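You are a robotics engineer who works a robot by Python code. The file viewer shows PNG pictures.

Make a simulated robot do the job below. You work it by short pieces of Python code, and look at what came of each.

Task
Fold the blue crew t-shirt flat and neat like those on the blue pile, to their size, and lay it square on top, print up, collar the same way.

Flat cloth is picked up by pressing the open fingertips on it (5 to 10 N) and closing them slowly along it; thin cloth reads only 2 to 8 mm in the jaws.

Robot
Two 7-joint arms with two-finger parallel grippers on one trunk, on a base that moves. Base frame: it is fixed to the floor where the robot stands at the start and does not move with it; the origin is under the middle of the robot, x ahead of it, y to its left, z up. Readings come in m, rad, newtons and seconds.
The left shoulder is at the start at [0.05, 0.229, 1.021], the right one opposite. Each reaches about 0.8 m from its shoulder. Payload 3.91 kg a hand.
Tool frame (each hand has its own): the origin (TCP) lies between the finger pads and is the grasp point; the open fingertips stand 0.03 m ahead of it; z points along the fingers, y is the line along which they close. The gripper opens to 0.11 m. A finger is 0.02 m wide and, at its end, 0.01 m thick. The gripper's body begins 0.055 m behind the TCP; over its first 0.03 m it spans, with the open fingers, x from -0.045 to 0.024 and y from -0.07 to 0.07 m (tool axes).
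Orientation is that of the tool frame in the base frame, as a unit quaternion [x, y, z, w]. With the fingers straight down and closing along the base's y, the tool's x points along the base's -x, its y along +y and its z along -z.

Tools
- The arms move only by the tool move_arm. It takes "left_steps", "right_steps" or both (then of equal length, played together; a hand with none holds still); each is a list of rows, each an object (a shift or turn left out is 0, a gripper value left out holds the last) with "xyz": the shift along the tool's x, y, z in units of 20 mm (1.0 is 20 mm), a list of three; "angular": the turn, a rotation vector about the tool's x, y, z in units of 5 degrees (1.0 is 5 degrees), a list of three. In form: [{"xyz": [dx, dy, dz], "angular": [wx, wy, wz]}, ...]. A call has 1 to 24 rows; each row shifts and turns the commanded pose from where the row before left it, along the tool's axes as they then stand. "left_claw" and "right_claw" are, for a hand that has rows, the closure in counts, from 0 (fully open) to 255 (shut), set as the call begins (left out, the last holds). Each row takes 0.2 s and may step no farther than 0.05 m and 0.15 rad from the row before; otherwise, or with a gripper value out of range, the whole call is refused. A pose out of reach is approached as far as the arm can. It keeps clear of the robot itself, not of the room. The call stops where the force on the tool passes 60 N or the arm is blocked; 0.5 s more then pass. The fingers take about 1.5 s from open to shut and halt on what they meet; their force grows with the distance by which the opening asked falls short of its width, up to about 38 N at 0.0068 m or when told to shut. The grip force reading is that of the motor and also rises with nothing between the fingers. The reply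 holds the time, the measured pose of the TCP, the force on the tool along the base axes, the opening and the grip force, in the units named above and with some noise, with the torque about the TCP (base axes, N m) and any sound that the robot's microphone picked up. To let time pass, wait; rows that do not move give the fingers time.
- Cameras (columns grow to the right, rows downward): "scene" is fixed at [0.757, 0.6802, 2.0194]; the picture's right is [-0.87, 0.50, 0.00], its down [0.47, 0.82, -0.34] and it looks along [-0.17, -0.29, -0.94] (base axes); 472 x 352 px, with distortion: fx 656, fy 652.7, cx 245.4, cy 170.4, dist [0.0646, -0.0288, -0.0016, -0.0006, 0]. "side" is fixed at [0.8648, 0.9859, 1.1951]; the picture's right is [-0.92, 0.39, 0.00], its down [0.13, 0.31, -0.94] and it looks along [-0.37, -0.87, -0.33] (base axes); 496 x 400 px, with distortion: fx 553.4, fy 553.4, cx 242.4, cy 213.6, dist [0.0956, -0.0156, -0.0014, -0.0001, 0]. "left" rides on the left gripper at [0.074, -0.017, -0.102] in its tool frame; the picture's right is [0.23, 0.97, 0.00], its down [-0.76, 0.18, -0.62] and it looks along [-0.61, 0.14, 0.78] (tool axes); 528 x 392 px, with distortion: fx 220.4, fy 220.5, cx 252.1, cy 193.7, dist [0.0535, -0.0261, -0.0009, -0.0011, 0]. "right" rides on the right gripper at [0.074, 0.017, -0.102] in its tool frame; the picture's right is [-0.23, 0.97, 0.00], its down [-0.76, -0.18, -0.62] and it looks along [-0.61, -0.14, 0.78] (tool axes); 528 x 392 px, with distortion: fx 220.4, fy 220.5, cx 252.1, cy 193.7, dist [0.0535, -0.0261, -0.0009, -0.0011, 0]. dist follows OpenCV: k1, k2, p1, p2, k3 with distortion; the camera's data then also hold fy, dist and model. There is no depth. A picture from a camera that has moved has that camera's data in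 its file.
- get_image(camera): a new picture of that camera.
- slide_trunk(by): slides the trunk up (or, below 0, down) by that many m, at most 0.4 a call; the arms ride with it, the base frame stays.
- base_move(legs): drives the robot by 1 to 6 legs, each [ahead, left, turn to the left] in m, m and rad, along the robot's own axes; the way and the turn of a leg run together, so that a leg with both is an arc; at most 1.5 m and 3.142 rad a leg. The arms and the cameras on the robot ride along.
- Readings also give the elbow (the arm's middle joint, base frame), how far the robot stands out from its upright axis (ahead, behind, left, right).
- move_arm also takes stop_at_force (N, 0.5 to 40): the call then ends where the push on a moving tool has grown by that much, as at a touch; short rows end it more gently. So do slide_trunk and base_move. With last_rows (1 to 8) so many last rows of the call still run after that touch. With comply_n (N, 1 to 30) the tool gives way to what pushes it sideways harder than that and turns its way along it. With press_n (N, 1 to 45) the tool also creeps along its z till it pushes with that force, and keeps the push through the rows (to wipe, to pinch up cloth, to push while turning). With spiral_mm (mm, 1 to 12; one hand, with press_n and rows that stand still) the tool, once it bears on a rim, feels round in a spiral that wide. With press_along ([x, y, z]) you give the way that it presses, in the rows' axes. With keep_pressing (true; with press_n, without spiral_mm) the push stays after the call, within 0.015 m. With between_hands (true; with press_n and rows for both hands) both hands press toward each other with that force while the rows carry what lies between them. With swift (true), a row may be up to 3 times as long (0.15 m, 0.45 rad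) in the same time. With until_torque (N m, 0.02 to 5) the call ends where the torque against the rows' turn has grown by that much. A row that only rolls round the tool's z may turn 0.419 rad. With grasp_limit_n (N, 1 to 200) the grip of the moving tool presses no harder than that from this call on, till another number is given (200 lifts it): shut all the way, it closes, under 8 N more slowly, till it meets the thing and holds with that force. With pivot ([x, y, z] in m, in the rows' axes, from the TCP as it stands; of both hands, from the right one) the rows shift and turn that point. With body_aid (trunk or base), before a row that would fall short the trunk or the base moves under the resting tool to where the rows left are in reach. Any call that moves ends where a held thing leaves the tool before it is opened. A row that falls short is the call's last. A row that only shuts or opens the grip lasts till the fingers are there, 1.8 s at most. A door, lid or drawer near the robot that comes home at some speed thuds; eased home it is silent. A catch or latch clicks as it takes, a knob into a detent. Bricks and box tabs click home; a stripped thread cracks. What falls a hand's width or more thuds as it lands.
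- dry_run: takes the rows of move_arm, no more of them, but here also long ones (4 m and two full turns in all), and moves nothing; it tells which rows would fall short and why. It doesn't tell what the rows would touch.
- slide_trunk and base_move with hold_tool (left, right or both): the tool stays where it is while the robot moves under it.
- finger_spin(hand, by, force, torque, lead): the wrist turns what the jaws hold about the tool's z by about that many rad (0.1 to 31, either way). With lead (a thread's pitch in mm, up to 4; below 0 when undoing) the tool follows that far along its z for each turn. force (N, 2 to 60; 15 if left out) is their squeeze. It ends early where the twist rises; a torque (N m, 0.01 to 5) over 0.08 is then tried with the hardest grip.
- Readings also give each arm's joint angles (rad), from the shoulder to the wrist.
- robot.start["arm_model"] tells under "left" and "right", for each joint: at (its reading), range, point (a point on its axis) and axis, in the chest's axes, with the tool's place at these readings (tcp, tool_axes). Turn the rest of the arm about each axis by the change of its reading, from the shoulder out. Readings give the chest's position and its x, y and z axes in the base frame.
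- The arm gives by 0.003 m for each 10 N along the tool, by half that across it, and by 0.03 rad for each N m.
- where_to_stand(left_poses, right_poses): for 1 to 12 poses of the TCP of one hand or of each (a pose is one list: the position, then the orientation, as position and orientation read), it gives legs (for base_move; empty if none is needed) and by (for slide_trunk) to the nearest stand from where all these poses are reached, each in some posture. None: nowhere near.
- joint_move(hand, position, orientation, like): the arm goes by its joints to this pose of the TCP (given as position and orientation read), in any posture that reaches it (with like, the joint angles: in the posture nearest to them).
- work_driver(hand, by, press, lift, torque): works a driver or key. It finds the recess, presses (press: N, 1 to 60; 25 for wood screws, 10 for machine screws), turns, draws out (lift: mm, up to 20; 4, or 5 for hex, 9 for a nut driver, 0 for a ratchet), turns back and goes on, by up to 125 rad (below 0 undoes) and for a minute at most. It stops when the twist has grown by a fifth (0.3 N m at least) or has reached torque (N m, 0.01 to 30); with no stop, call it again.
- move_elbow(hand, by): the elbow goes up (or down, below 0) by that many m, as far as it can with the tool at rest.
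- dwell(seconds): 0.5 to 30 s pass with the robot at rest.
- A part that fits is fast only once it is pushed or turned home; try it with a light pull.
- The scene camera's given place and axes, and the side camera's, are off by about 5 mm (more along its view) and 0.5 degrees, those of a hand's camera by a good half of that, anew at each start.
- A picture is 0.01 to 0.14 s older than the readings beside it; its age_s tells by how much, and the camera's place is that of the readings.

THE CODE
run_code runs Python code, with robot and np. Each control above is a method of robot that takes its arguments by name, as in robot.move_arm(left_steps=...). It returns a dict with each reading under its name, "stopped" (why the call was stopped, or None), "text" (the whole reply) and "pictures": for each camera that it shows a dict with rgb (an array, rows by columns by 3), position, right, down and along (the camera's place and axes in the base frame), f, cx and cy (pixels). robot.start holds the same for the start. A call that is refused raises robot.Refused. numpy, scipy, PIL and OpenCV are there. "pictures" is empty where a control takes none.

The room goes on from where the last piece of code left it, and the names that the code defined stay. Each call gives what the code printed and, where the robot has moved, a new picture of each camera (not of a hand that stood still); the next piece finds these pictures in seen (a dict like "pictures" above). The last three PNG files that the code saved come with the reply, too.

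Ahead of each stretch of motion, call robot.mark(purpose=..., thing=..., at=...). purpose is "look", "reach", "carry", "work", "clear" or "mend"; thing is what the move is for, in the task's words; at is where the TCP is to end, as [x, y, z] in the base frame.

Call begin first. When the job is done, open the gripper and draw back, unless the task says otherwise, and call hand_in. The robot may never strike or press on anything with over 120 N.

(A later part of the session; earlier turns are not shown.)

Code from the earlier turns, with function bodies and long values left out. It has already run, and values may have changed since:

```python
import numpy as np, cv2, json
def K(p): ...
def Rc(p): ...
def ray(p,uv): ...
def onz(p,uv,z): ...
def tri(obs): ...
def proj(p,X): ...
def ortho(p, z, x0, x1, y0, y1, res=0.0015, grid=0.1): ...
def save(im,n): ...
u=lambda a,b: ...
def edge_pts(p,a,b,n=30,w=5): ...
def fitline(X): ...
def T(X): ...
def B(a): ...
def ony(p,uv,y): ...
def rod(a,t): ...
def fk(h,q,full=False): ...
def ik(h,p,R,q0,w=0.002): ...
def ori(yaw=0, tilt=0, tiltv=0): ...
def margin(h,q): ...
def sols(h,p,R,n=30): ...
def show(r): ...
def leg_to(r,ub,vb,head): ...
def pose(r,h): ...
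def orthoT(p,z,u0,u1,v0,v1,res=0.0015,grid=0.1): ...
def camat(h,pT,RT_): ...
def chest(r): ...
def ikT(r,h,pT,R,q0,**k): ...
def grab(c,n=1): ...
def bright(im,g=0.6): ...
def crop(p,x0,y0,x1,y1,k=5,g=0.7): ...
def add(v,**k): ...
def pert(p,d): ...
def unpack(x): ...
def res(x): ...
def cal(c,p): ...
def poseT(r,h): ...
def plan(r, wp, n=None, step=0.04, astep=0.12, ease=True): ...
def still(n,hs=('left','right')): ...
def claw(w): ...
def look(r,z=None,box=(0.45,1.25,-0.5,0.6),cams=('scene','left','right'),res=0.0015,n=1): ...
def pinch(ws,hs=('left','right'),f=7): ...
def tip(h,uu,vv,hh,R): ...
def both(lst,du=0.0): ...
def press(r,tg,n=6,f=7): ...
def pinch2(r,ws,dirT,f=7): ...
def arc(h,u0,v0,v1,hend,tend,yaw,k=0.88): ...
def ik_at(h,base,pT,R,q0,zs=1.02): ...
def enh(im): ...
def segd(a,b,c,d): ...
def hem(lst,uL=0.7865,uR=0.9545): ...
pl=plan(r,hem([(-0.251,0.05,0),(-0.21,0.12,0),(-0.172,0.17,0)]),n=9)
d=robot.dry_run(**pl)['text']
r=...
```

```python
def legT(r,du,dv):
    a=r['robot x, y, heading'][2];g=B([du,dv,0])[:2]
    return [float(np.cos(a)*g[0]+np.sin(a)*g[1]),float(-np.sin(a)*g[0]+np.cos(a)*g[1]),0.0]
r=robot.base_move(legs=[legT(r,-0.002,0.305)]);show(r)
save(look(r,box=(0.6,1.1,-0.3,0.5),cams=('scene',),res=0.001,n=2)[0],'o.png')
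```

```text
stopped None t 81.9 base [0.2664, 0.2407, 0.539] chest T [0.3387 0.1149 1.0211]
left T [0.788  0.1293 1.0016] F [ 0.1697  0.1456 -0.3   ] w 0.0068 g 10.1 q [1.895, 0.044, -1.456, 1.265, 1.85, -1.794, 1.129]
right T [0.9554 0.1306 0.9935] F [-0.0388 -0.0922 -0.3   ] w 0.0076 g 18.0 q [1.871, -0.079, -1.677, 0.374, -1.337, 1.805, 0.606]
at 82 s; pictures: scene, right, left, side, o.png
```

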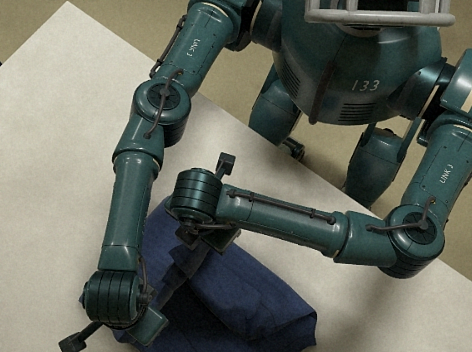

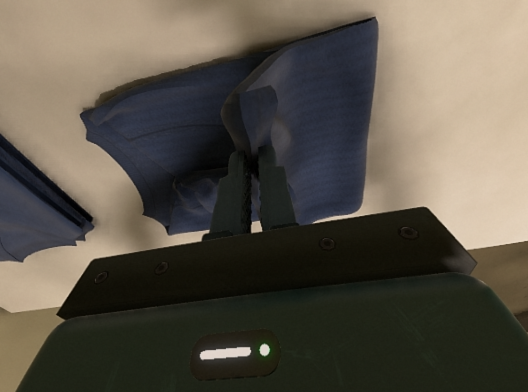

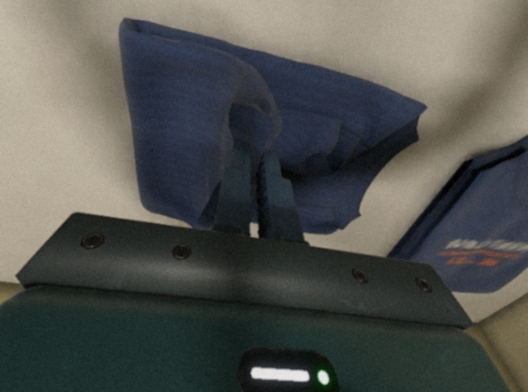

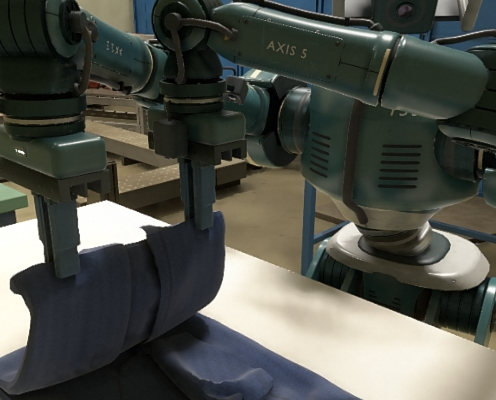

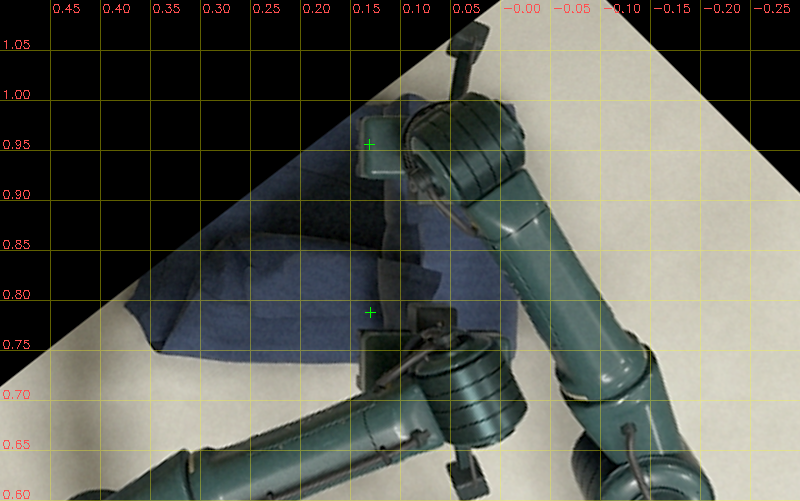

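```python
r=robot.base_move(legs=[legT(r,0.012,0.125)],hold_tool='both');show(r)
for ve,tv in[(0.30,0),(0.30,-8),(0.31,0),(0.30,-15)]:
    pl=plan(r,hem([(0.20,0.145,tv*0.3),(0.265,0.08,tv*0.7),(ve,0.022,tv)],0.785,0.953),n=13)
    print(ve,tv,robot.dry_run(**pl)['text'][:300])
```

```text
stopped None t 85.4 base [0.2295, 0.3541, 0.542] chest T [0.3507 0.2389 1.0212]
left T [0.788  0.1289 1.0016] F [-0.1069  0.2619 -0.1   ] w 0.0068 g 9.2 q [1.922, -0.363, -1.428, 0.859, 1.817, -1.801, 1.131]
right T [0.9553 0.1294 0.9941] F [-0.1844  0.0775 -0.3   ] w 0.0072 g 17.1 q [1.909, 0.412, -1.663, 0.965, -1.335, 1.784, 0.707]
0.3 0 every row is in reach
0.3 -8 every row is in reach
0.31 0 every row is in reach
0.3 -15 right hand would fall short: row 12, 13 (row 12: the arm is stretched; short by 0.016 m and 0.017 rad; no clear posture reaches the last pose from here; it does with the base 0.071 m ahead and 0.071 to the left and the trunk moved by 0.15; it does with the tool turned by [0.192, -0.471, 0.14] rad ab
at 85 s; pictures: scene, side
```

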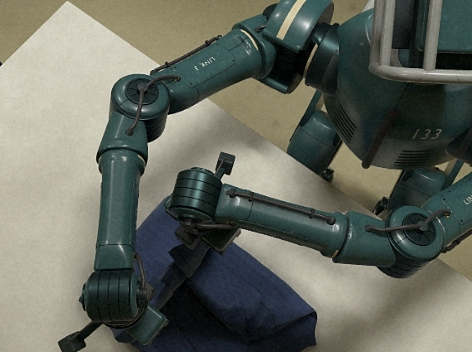

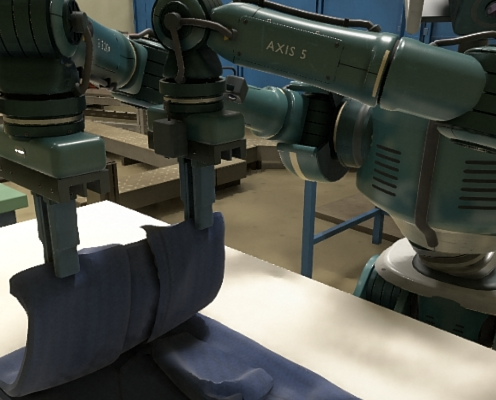

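```python
pl=plan(r,hem([(0.195,0.14,-2),(0.255,0.078,-5),(0.296,0.024,-8)],0.785,0.953),n=13)
robot.mark(purpose='work',thing='hem of the blue crew t-shirt',at=B([0.953,0.30,0.853]).tolist())
r=robot.move_arm(**pl);show(r)
save(look(r,box=(0.6,1.1,-0.2,0.5),cams=('scene',),res=0.001,n=2,z=0.815)[0],'o.png')
save(np.hstack(look(r,box=(0.68,1.06,0.05,0.43),cams=('left','right'),res=0.0006,n=3,z=0.812)),'o2.png')
```

```text
stopped None t 88.5 base [0.2295, 0.3542, 0.542] chest T [0.3504 0.2391 1.0191]
left T [0.7852 0.3002 0.8593] F [ 0.33   -0.2472  0.5   ] w 0.0068 g 9.0 q [1.609, 0.33, -1.529, 1.651, 1.66, -1.492, 1.182]
right T [0.9528 0.3001 0.8525] F [-0.2472 -0.33   -0.1   ] w 0.0068 g 15.3 q [1.655, -0.182, -1.77, 0.435, -1.447, 1.651, 0.745]
at 89 s; pictures: scene, right, left, side, o.png, o2.png
```

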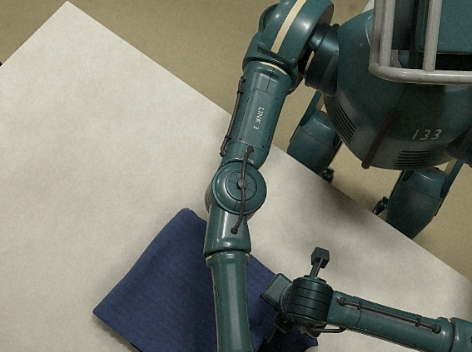

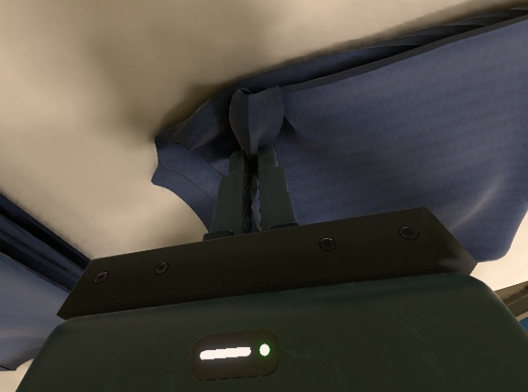

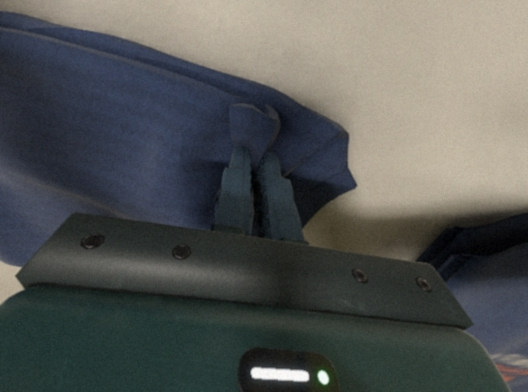

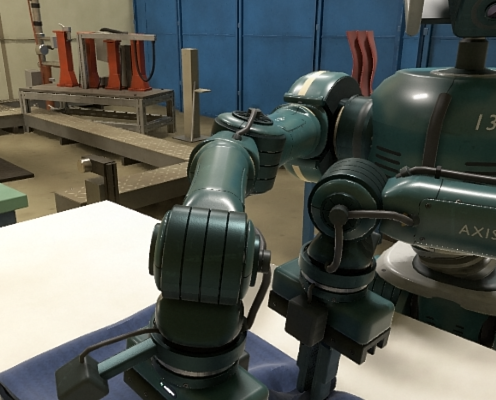

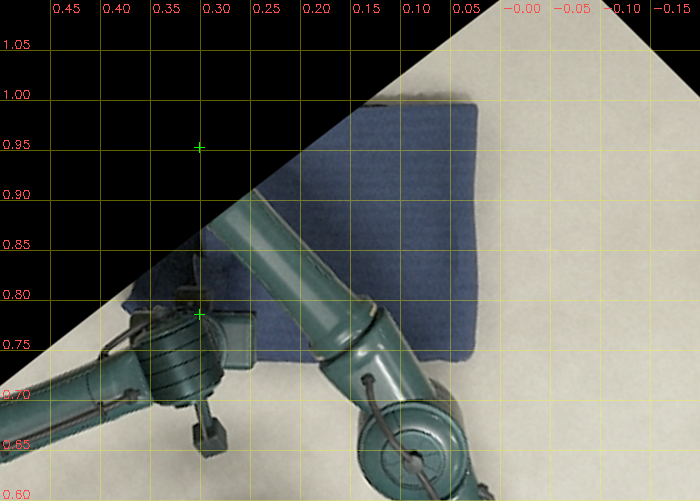

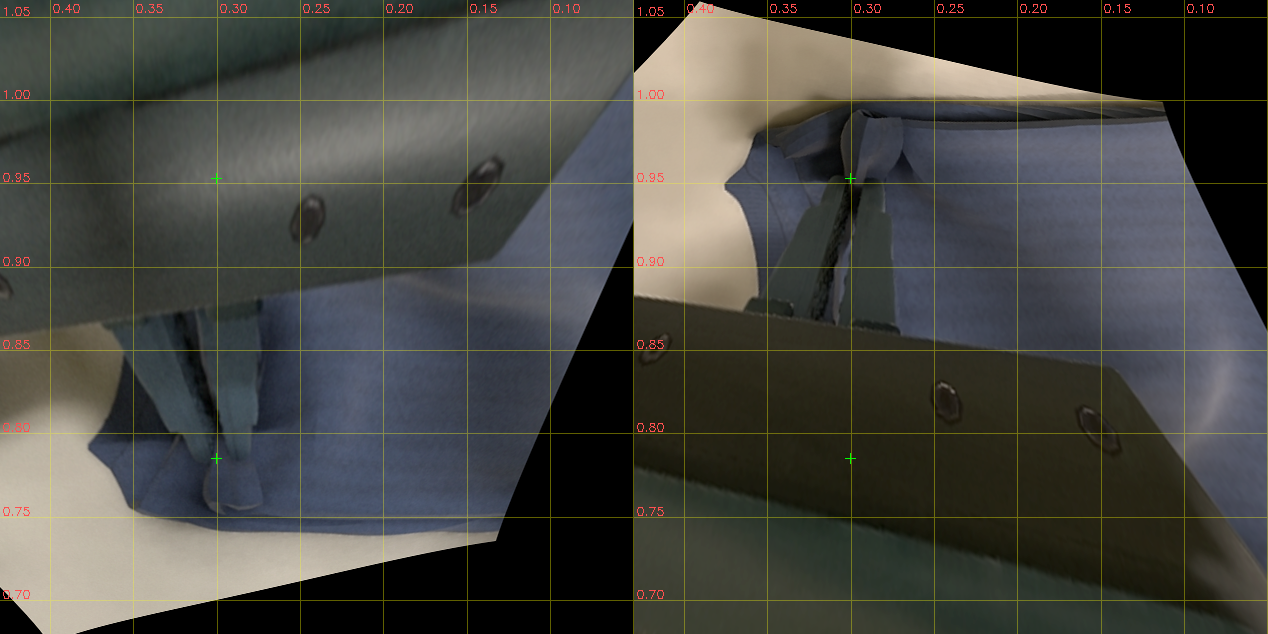

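```python
robot.mark(purpose='clear',thing='hem of the blue crew t-shirt',at=B([0.953,0.31,0.93]).tolist())
pl=plan(r,{'left':[tip('left',0.785,0.312,0.028,ori(0,0,-3)),tip('left',0.783,0.322,0.055,ori(0,0,2)),tip('left',0.775,0.315,0.10,ori(0,0,5))],'right':[tip('right',0.953,0.312,0.028,ori(-180,0,-3)),tip('right',0.953,0.322,0.055,ori(-180,0,2)),tip('right',0.953,0.315,0.10,ori(-180,0,5))]},n=7)
for k in pl: pl[k]=[{'xyz':[0,0,0]}]*2+pl[k]
d=robot.dry_run(**pl)['text'];print(d)
if d.startswith('every'):
    r=robot.move_arm(**pl,left_claw=claw(0.05),right_claw=claw(0.05));show(r)
    save(look(r,box=(0.6,1.1,-0.2,0.5),cams=('scene',),res=0.001,n=2,z=0.815)[0],'o.png')
    save(np.hstack(look(r,box=(0.68,1.06,0.05,0.43),cams=('left','right'),res=0.0006,n=4,z=0.812)),'o2.png')
```

```text
every row is in reach
stopped None t 92.0 base [0.2295, 0.3542, 0.542] chest T [0.3505 0.2393 1.019 ]
left T [0.7756 0.3121 0.936 ] F [ 0.155   0.3687 -0.1   ] w 0.0498 g 0.0 q [1.785, 0.239, -1.497, 1.578, 1.758, -1.77, 1.215]
right T [0.9537 0.3116 0.929 ] F [-0.0534  0.1309  0.    ] w 0.0498 g 0.0 q [1.765, -0.072, -1.63, 0.543, -1.34, 1.639, 0.77]
at 92 s; pictures: scene, right, left, side, o.png, o2.png
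```

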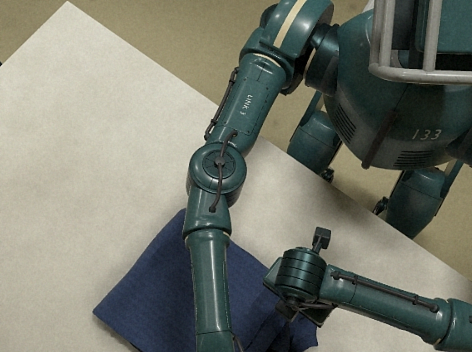

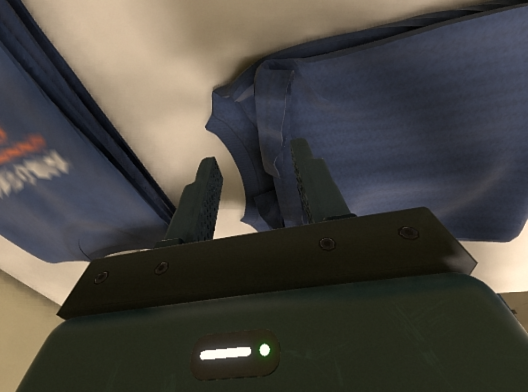

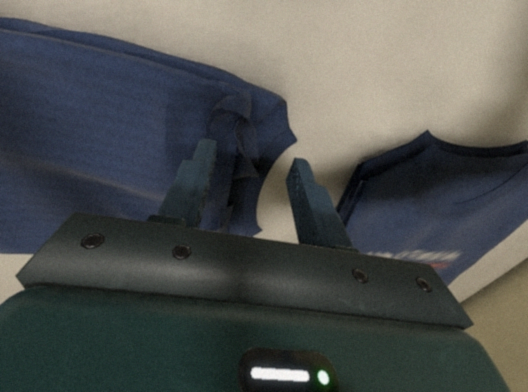

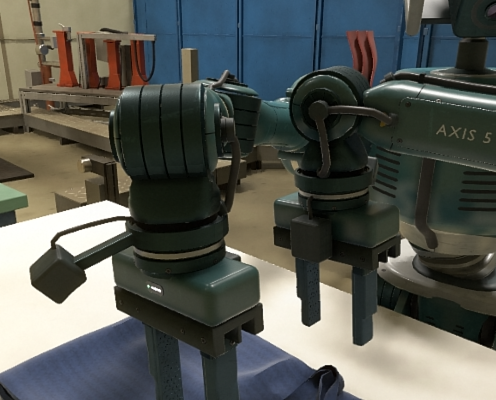

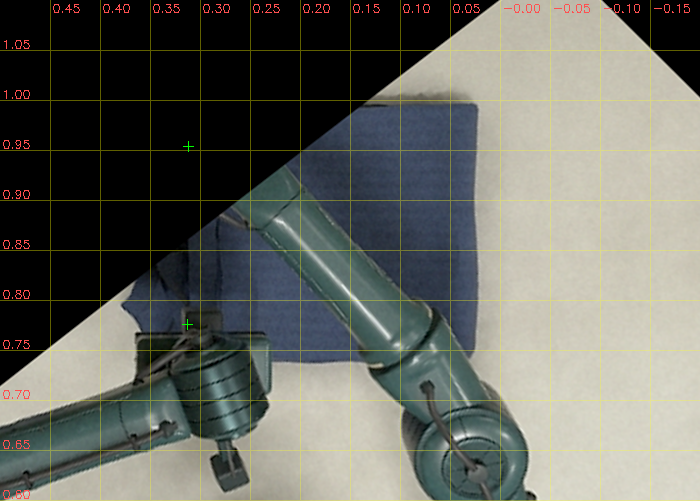

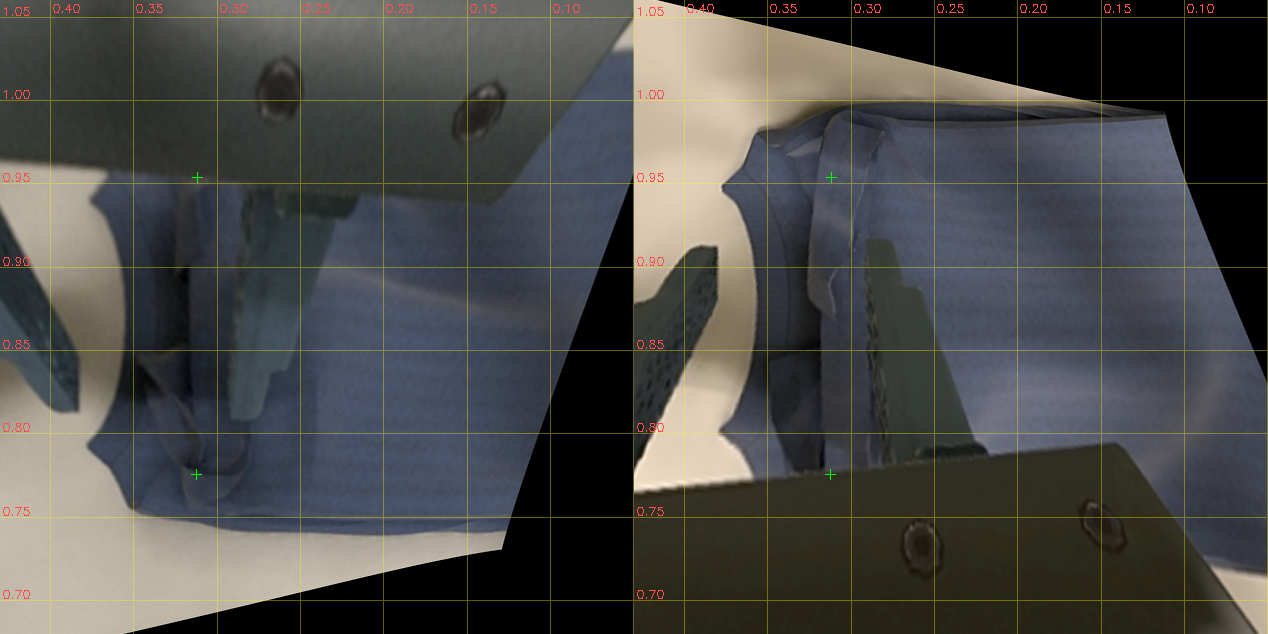

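```python
Rr=cal('right',grab('right',4));Ll=cal('left',grab('left',8));Sd=cal('side',grab('side',4))
a=crop(dict(Rr,rgb=enh(Rr['rgb'])),190,30,350,245,k=4,g=1);b=crop(dict(Ll,rgb=enh(Ll['rgb'])),160,30,320,245,k=4,g=1)
save(np.hstack([a,b]),'a.png');save(crop(Sd,220,330,380,400,k=6,g=0.7),'b.png')
```

```text
at 92 s; pictures: a.png, b.png
```

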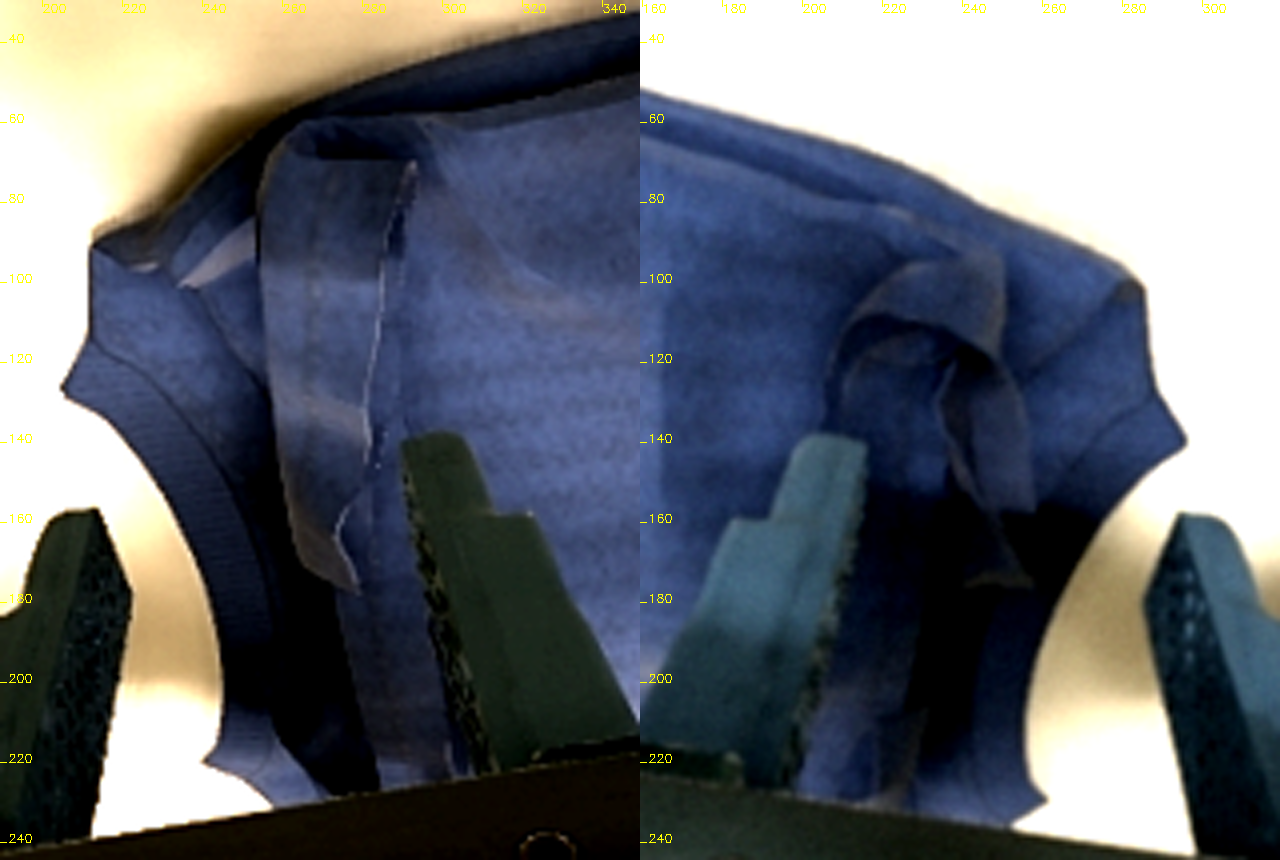

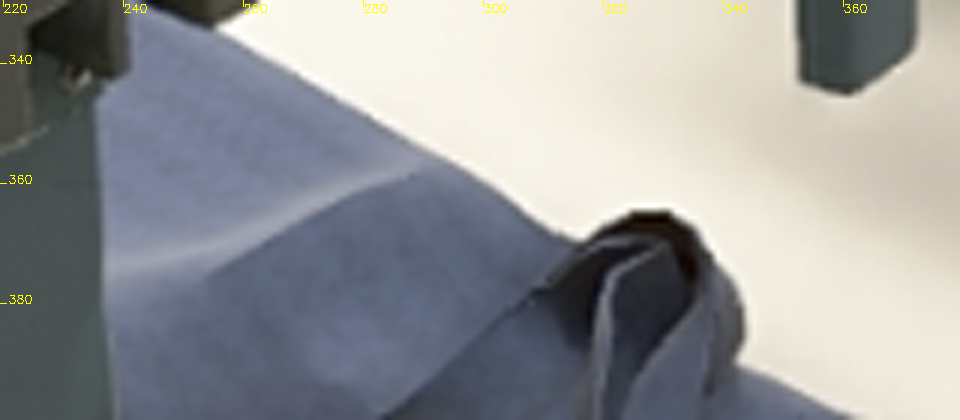

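```python
pl=plan(r,{'left':[tip('left',0.774,0.265,0.07,ori(0)),tip('left',0.774,0.257,0.028,ori(0))],'right':[tip('right',0.962,0.265,0.07,ori(-180)),tip('right',0.966,0.257,0.024,ori(-180))]},n=6)
d=robot.dry_run(**pl)['text'];print(d)
p2=plan(r,{'right':[tip('right',0.966,0.257,0.024,ori(-180)),tip('right',0.966,0.297,0.006,ori(-180))]},n=8);print(robot.dry_run(**p2)['text'])
if d.startswith('every'):
    robot.mark(purpose='work',thing='hem of the blue crew t-shirt',at=B([0.966,0.297,0.84]).tolist())
    r=robot.move_arm(**pl,left_claw=250,right_claw=250)
    r=robot.move_arm(**still(7),press_n=4);show(r)
```

```text
every row is in reach
every row is in reach
stopped None t 95.4 base [0.2295, 0.3542, 0.542] chest T [0.3505 0.2393 1.0212]
left T [0.7738 0.258  0.8524] F [0.0775 0.1844 0.2   ] w 0.0019 g 0.0 q [1.63, 0.14, -1.573, 1.569, 1.628, -1.576, 1.288]
right T [0.966  0.2576 0.8411] F [0.0775 0.1844 0.3   ] w 0.0027 g 0.0 q [1.641, 0.082, -1.712, 0.737, -1.426, 1.527, 0.792]
at 95 s; pictures: scene, right, left, side
```

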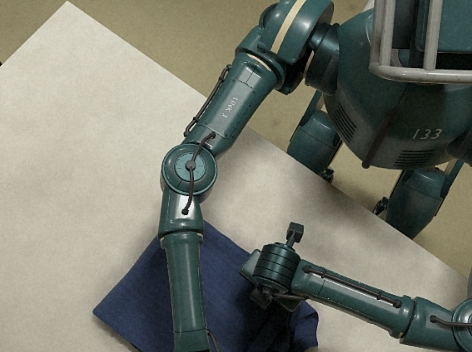

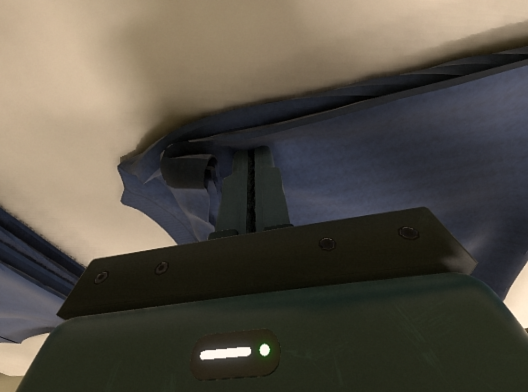

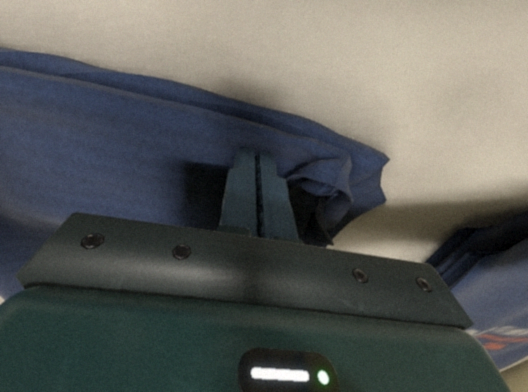

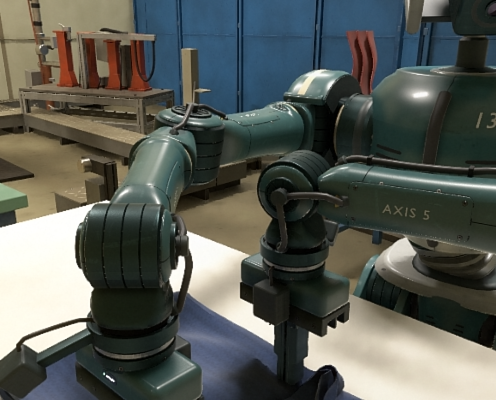

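```python
r=robot.move_arm(**still(7),press_n=4);show(r)
def spread(r,ws,dirT,f=4):
    hs=list(dirT);w0={h:r[h+'_grip_width'] for h in hs};Rs={h:poseT(r,h)[1] for h in hs}
    for w in ws:
        a={}
        for h in hs:
            d=Rs[h].T@np.array(dirT[h],float)*(w-w0[h])/2/0.02;w0[h]=w
            a[h+'_steps']=[{'xyz':(d*0.65).tolist()},{'xyz':(d*0.35).tolist()}];a[h+'_claw']=claw(w)
        r=robot.move_arm(**a,press_n=f)
        print(w,r['stopped'],r['clock'],[(r[h+'_grip_width'],T(np.array(r[h+'_ft_force'])).round(1),poseT(r,h)[0]) for h in hs])
    return r
if min(r['left_ft_force'][2],r['right_ft_force'][2])>2:
    r=spread(r,[0.028,0.054,0.08],{'left':(0,1,0),'right':(0,1,0)})
```

```text
stopped None t 97.2 base [0.2295, 0.3542, 0.542] chest T [0.3502 0.2393 1.0213]
left T [0.7739 0.2577 0.8439] F [0.2619 0.1069 2.3   ] w 0.0019 g 0.1 q [1.614, 0.141, -1.583, 1.571, 1.613, -1.562, 1.288]
right T [0.9659 0.2577 0.8358] F [0.2619 0.1069 3.3   ] w 0.0027 g 0.0 q [1.632, 0.08, -1.716, 0.737, -1.429, 1.518, 0.792]
0.028 None 98.2 [(0.0277, array([ 0. , -0.8,  3.1]), array([0.7741, 0.2702, 0.8443])), (0.0274, array([-0.1, -0.4,  3.1]), array([0.9662, 0.2701, 0.836 ]))]
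0.054 None 99.2 [(0.0536, array([ 0.2, -0.7,  3.2]), array([0.7738, 0.2829, 0.8439])), (0.054, array([-0.4, -1.6,  4.1]), array([0.9658, 0.2814, 0.8355]))]
0.08 None 100.1 [(0.0794, array([ 0.6, -0.6,  3. ]), array([0.774 , 0.2963, 0.8441])), (0.0798, array([-0.5, -1.5,  4.4]), array([0.966 , 0.2947, 0.8352]))]
at 100 s; pictures: scene, right, left, side
```

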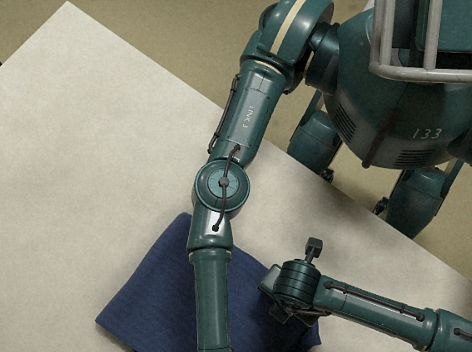

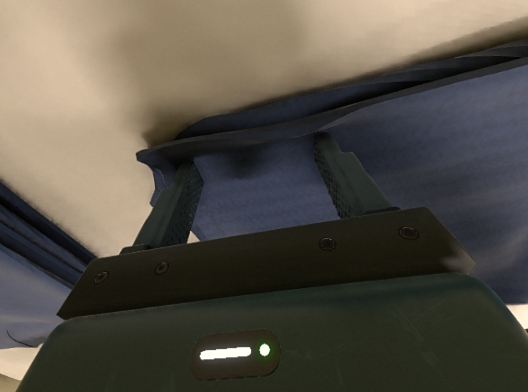

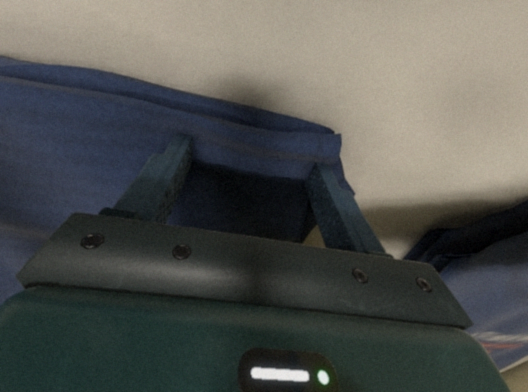

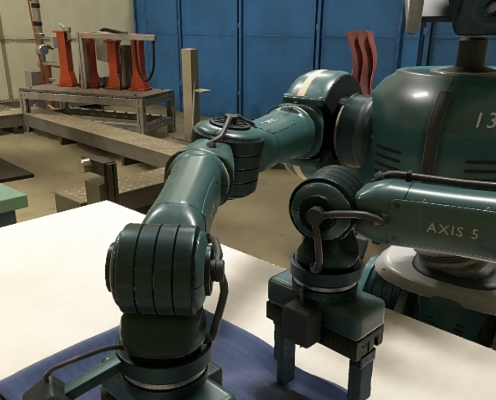

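```python
robot.mark(purpose='clear',thing='hem of the blue crew t-shirt',at=B([0.96,0.305,0.90]).tolist())
pl=plan(r,{'left':[tip('left',0.774,0.298,0.035,ori(0)),tip('left',0.774,0.312,0.075,ori(0,0,3))],'right':[tip('right',0.965,0.297,0.033,ori(-180)),tip('right',0.96,0.312,0.075,ori(-180,0,5))]},n=4)
r=robot.move_arm(**pl);show(r)
save(look(r,box=(0.6,1.1,-0.2,0.5),cams=('scene',),res=0.001,n=2,z=0.815)[0],'o.png')
save(np.hstack(look(r,box=(0.68,1.06,0.05,0.43),cams=('left','right'),res=0.0006,n=4,z=0.814)),'o2.png')
Rr=cal('right',grab('right',4));Ll=cal('left',grab('left',8))
a=crop(dict(Rr,rgb=enh(Rr['rgb'])),160,30,350,245,k=4,g=1);b=crop(dict(Ll,rgb=enh(Ll['rgb'])),160,30,350,245,k=4,g=1)
save(np.hstack([a,b]),'a.png')
```

```text
stopped None t 101.4 base [0.2295, 0.3542, 0.542] chest T [0.3506 0.2391 1.0212]
left T [0.7739 0.3105 0.9087] F [0.2231 0.0147 0.    ] w 0.0794 g 0.1 q [1.717, 0.258, -1.504, 1.621, 1.703, -1.719, 1.227]
right T [0.9593 0.3099 0.903 ] F [ 0.0922 -0.0388  0.1   ] w 0.0802 g 0.0 q [1.716, -0.059, -1.637, 0.56, -1.368, 1.588, 0.766]
at 101 s; pictures: scene, right, left, side, o.png, o2.png, a.png
```

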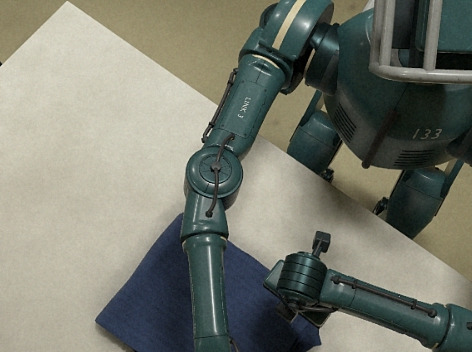

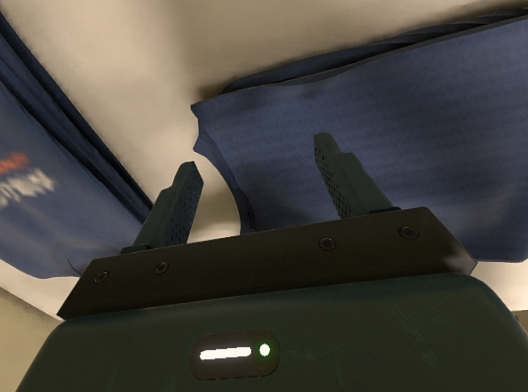

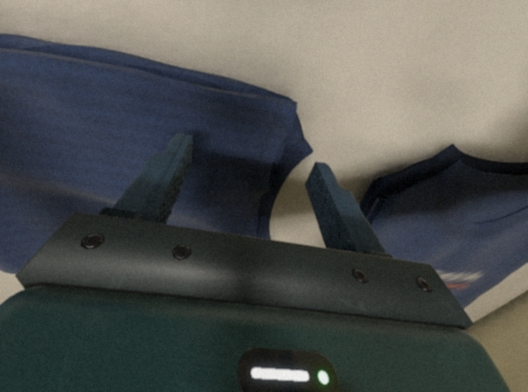

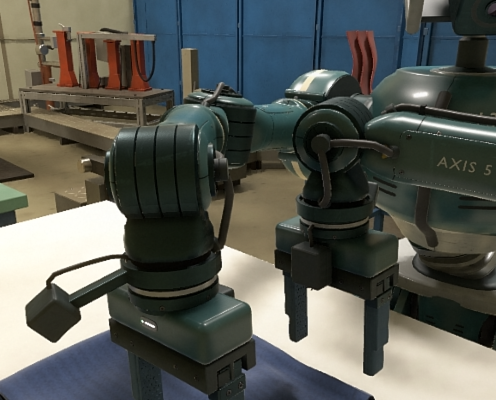

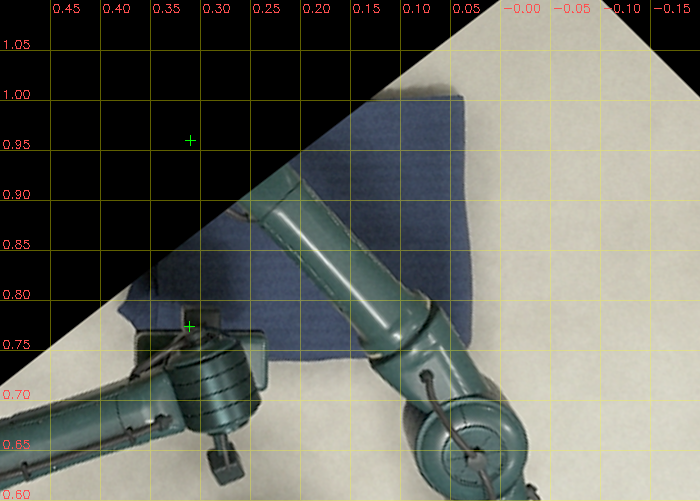

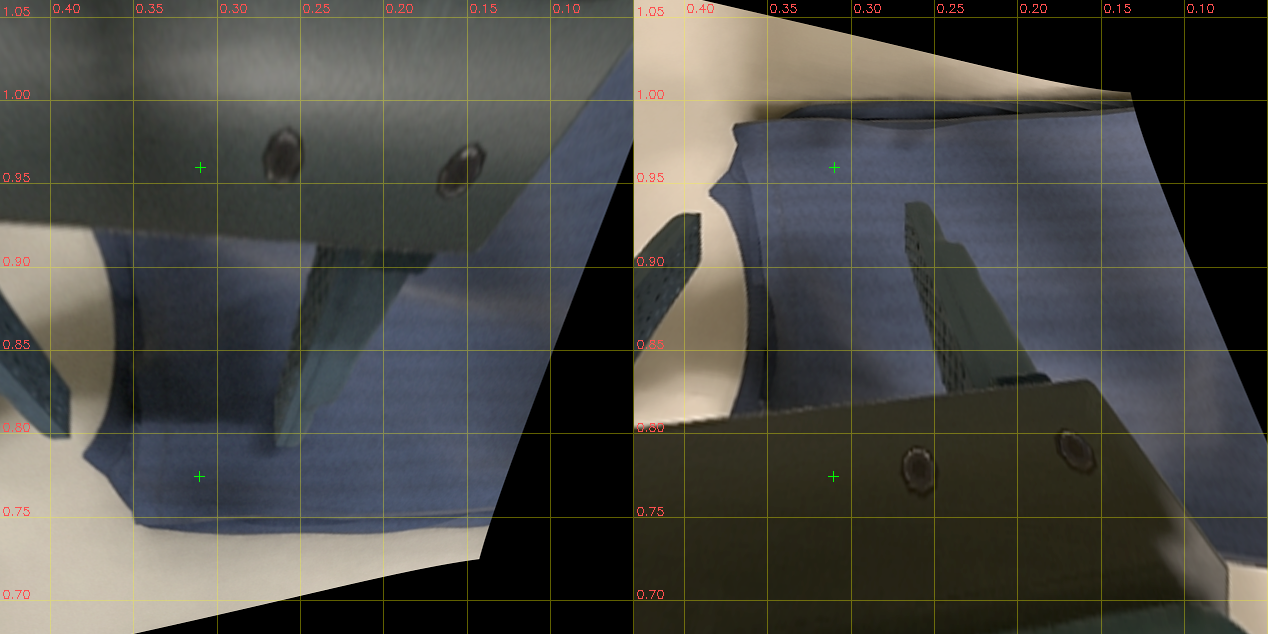

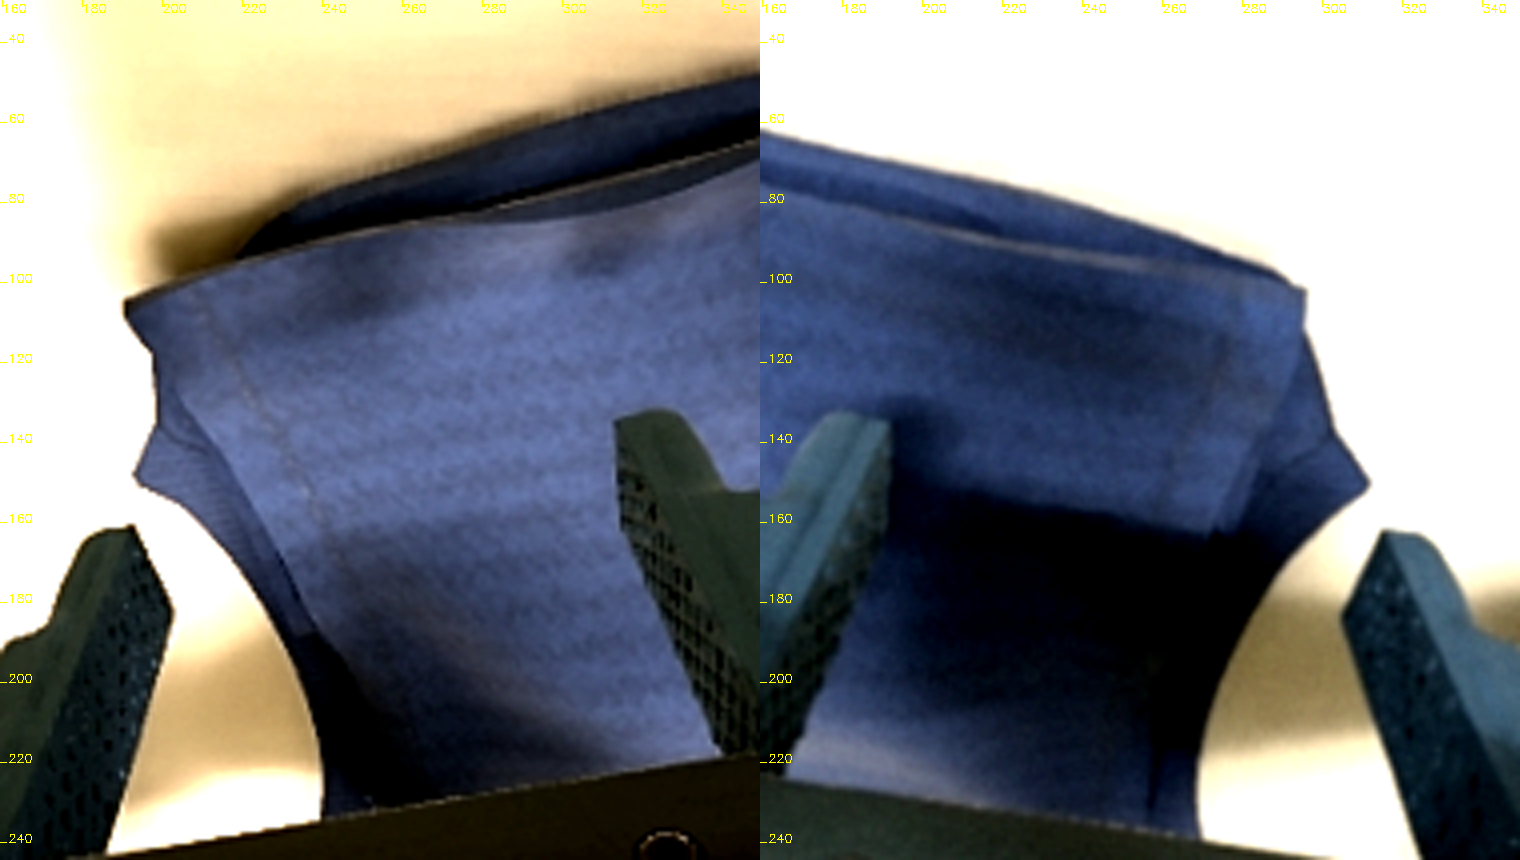

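```python
fL=(0.771,0.326);fR=(0.966,0.331)
robot.mark(purpose='reach',thing='folded t-shirt',at=B([*fR,0.835]).tolist())
r=robot.base_move(legs=[legT(r,0.0,0.075)],hold_tool='both')
pl=plan(r,{'left':[tip('left',*fL,0.022,ori(1.5,0,-3))],'right':[tip('right',*fR,0.022,ori(-178.5,0,-1))]},n=4)
d=robot.dry_run(**pl)['text'];print(d)
if d.startswith('every'):
    r=robot.move_arm(**pl,left_claw=claw(0.052),right_claw=claw(0.052))
show(r)
a=look(r,box=(0.70,0.88,0.24,0.42),cams=('left',),res=0.0003,n=4,z=0.812)[0];b=look(r,box=(0.86,1.04,0.24,0.42),cams=('right',),res=0.0003,n=2,z=0.812)[0]
save(np.hstack([a[:600,:600],b[:600,:600]]),'o.png')
```

```text
every row is in reach
stopped None t 105.1 base [0.2012, 0.4238, 0.541] chest T [0.351  0.3139 1.0214]
left T [0.7708 0.3281 0.8578] F [0.0628 0.4075 0.    ] w 0.0524 g 0.2 q [1.609, 0.159, -1.532, 1.592, 1.625, -1.564, 1.316]
right T [0.9652 0.3316 0.8508] F [-0.0534  0.1309  0.    ] w 0.0521 g 0.2 q [1.653, 0.077, -1.702, 0.731, -1.433, 1.559, 0.763]
at 105 s; pictures: scene, right, left, side, o.png
```

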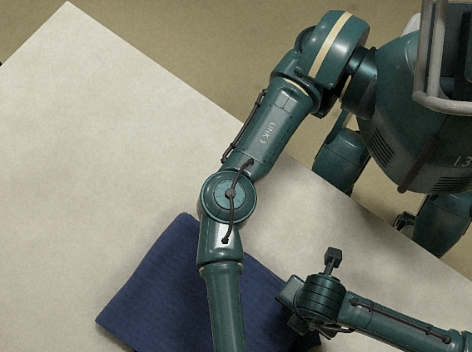

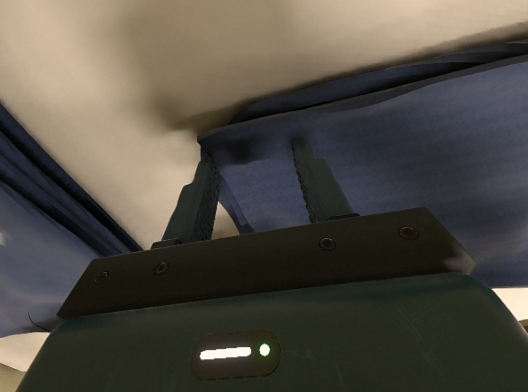

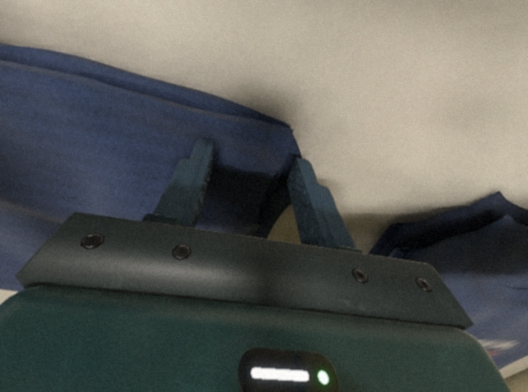

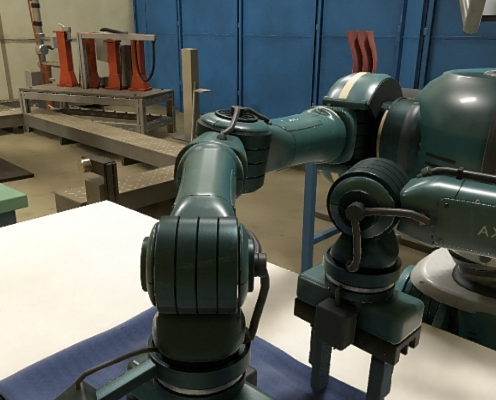

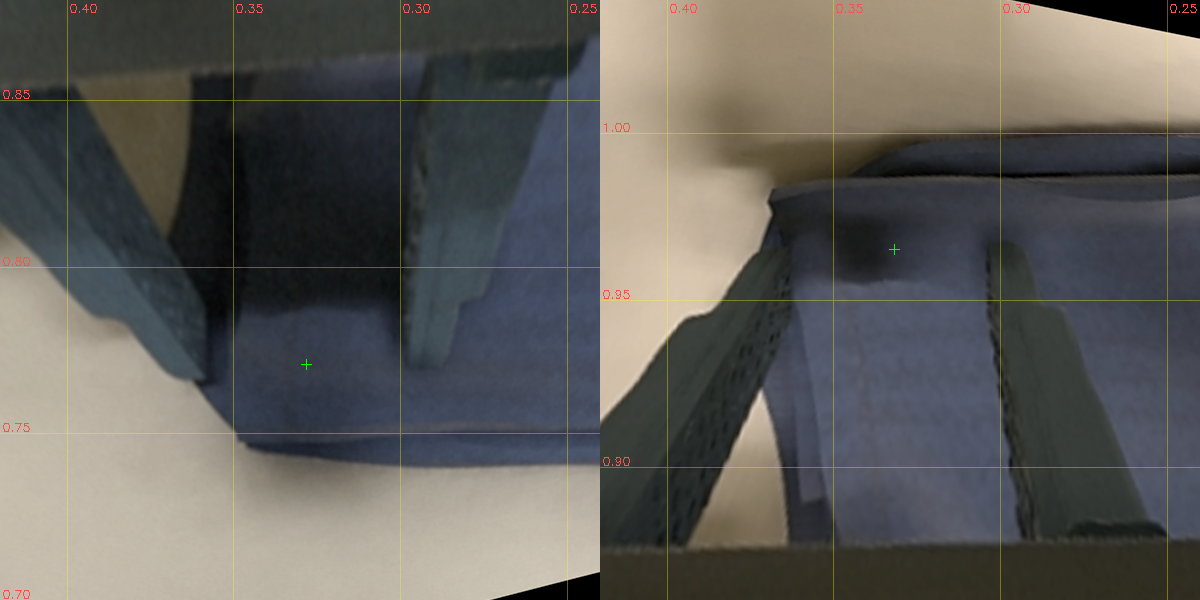

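```python
pl=plan(r,{'left':[tip('left',*fL,0.012,ori(1.5,0,-3))],'right':[tip('right',fR[0],fR[1]-0.001,0.012,ori(-178.5,0,-1))]},n=1)
for k in pl: pl[k]+=[{'xyz':[0,0,0]}]*7
r=robot.move_arm(**pl,press_n=8);show(r)
if min(r['left_ft_force'][2],r['right_ft_force'][2])>5:
    robot.mark(purpose='work',thing='folded t-shirt',at=B([0.966,0.31,0.835]).tolist())
    r=pinch2(r,[0.039,0.026],{'left':(0.026,-1,0),'right':(0.026,-1,0)},f=8)
    a={}
    for h in('left','right'):
        d=poseT(r,h)[1].T@np.array([0,-1,0])*(r[h+'_grip_width']-0.013)/2/0.02
        a[h+'_steps']=[{'xyz':d.tolist()}]+[{'xyz':[0,0,0]}]*5;a[h+'_claw']=255
    r=robot.move_arm(**a,press_n=8);show(r)
```

```text
stopped None t 106.8 base [0.2012, 0.4238, 0.541] chest T [0.3499 0.3142 1.0216]
left T [0.7708 0.326  0.8391] F [0.5132 1.7369 7.9   ] w 0.0524 g 0.1 q [1.574, 0.157, -1.553, 1.592, 1.59, -1.532, 1.318]
right T [0.9667 0.3301 0.8341] F [-0.6013 -0.3981  7.4   ] w 0.0521 g 0.0 q [1.625, 0.07, -1.712, 0.716, -1.447, 1.532, 0.756]
0.039 None 107.6 [(0.0376, 0.6, array([-0.2,  0.6,  7.9]), array([0.771 , 0.3192, 0.8395])), (0.0376, 2.1, array([0. , 1.3, 8.1]), array([0.9662, 0.3247, 0.8339]))]
0.026 None 108.5 [(0.0251, 0.7, array([0. , 2.4, 8.7]), array([0.7713, 0.3138, 0.8398])), (0.0258, 4.2, array([-0.3,  2.5,  8. ]), array([0.9661, 0.3187, 0.8342]))]
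stopped None t 109.9 base [0.2012, 0.4238, 0.541] chest T [0.3498 0.3143 1.0215]
left T [0.7714 0.3076 0.8404] F [0.3728 1.145  7.7   ] w 0.008 g 12.7 q [1.574, 0.096, -1.55, 1.543, 1.587, -1.539, 1.335]
right T [0.9668 0.312  0.8345] F [-0.0881  1.3387  8.    ] w 0.0072 g 31.9 q [1.63, 0.134, -1.712, 0.787, -1.447, 1.531, 0.764]
at 110 s; pictures: scene, right, left, side
```

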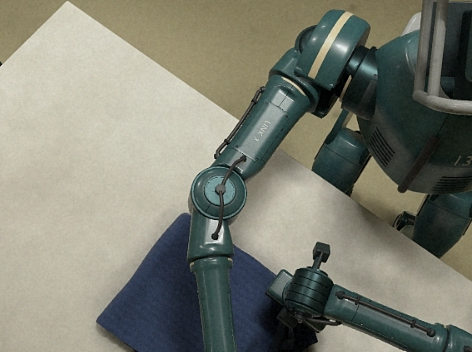

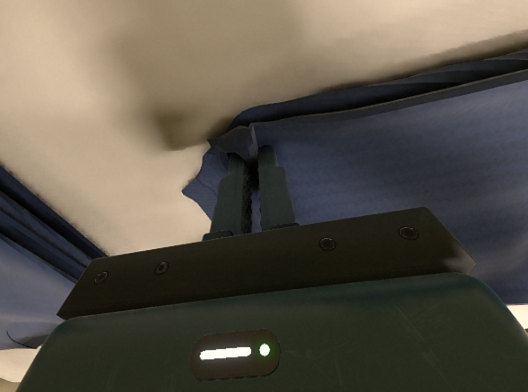

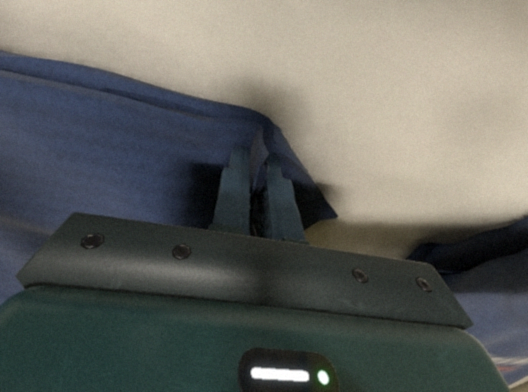

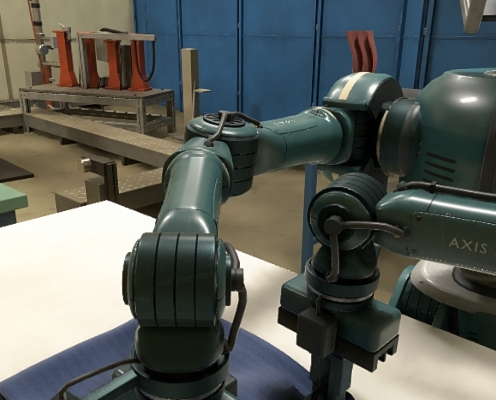

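```python
a=look(r,box=(0.70,0.88,0.24,0.42),cams=('left',),res=0.0003,n=6,z=0.806)[0];b=look(r,box=(0.86,1.04,0.24,0.42),cams=('right',),res=0.0003,n=3,z=0.806)[0]
save(np.hstack([a[:600,:600],b[:600,:600]]),'o.png')
Rr=cal('right',grab('right',4));Ll=cal('left',grab('left',8))
def enh2(im): return np.clip((im.astype(float)/110)**0.7*255,0,255).astype(np.uint8)
a=crop(dict(Rr,rgb=enh2(Rr['rgb'])),170,90,320,245,k=5,g=1);b=crop(dict(Ll,rgb=enh2(Ll['rgb'])),200,90,350,245,k=5,g=1)
save(np.hstack([b,a]),'a.png')
```

```text
at 110 s; pictures: o.png, a.png
```

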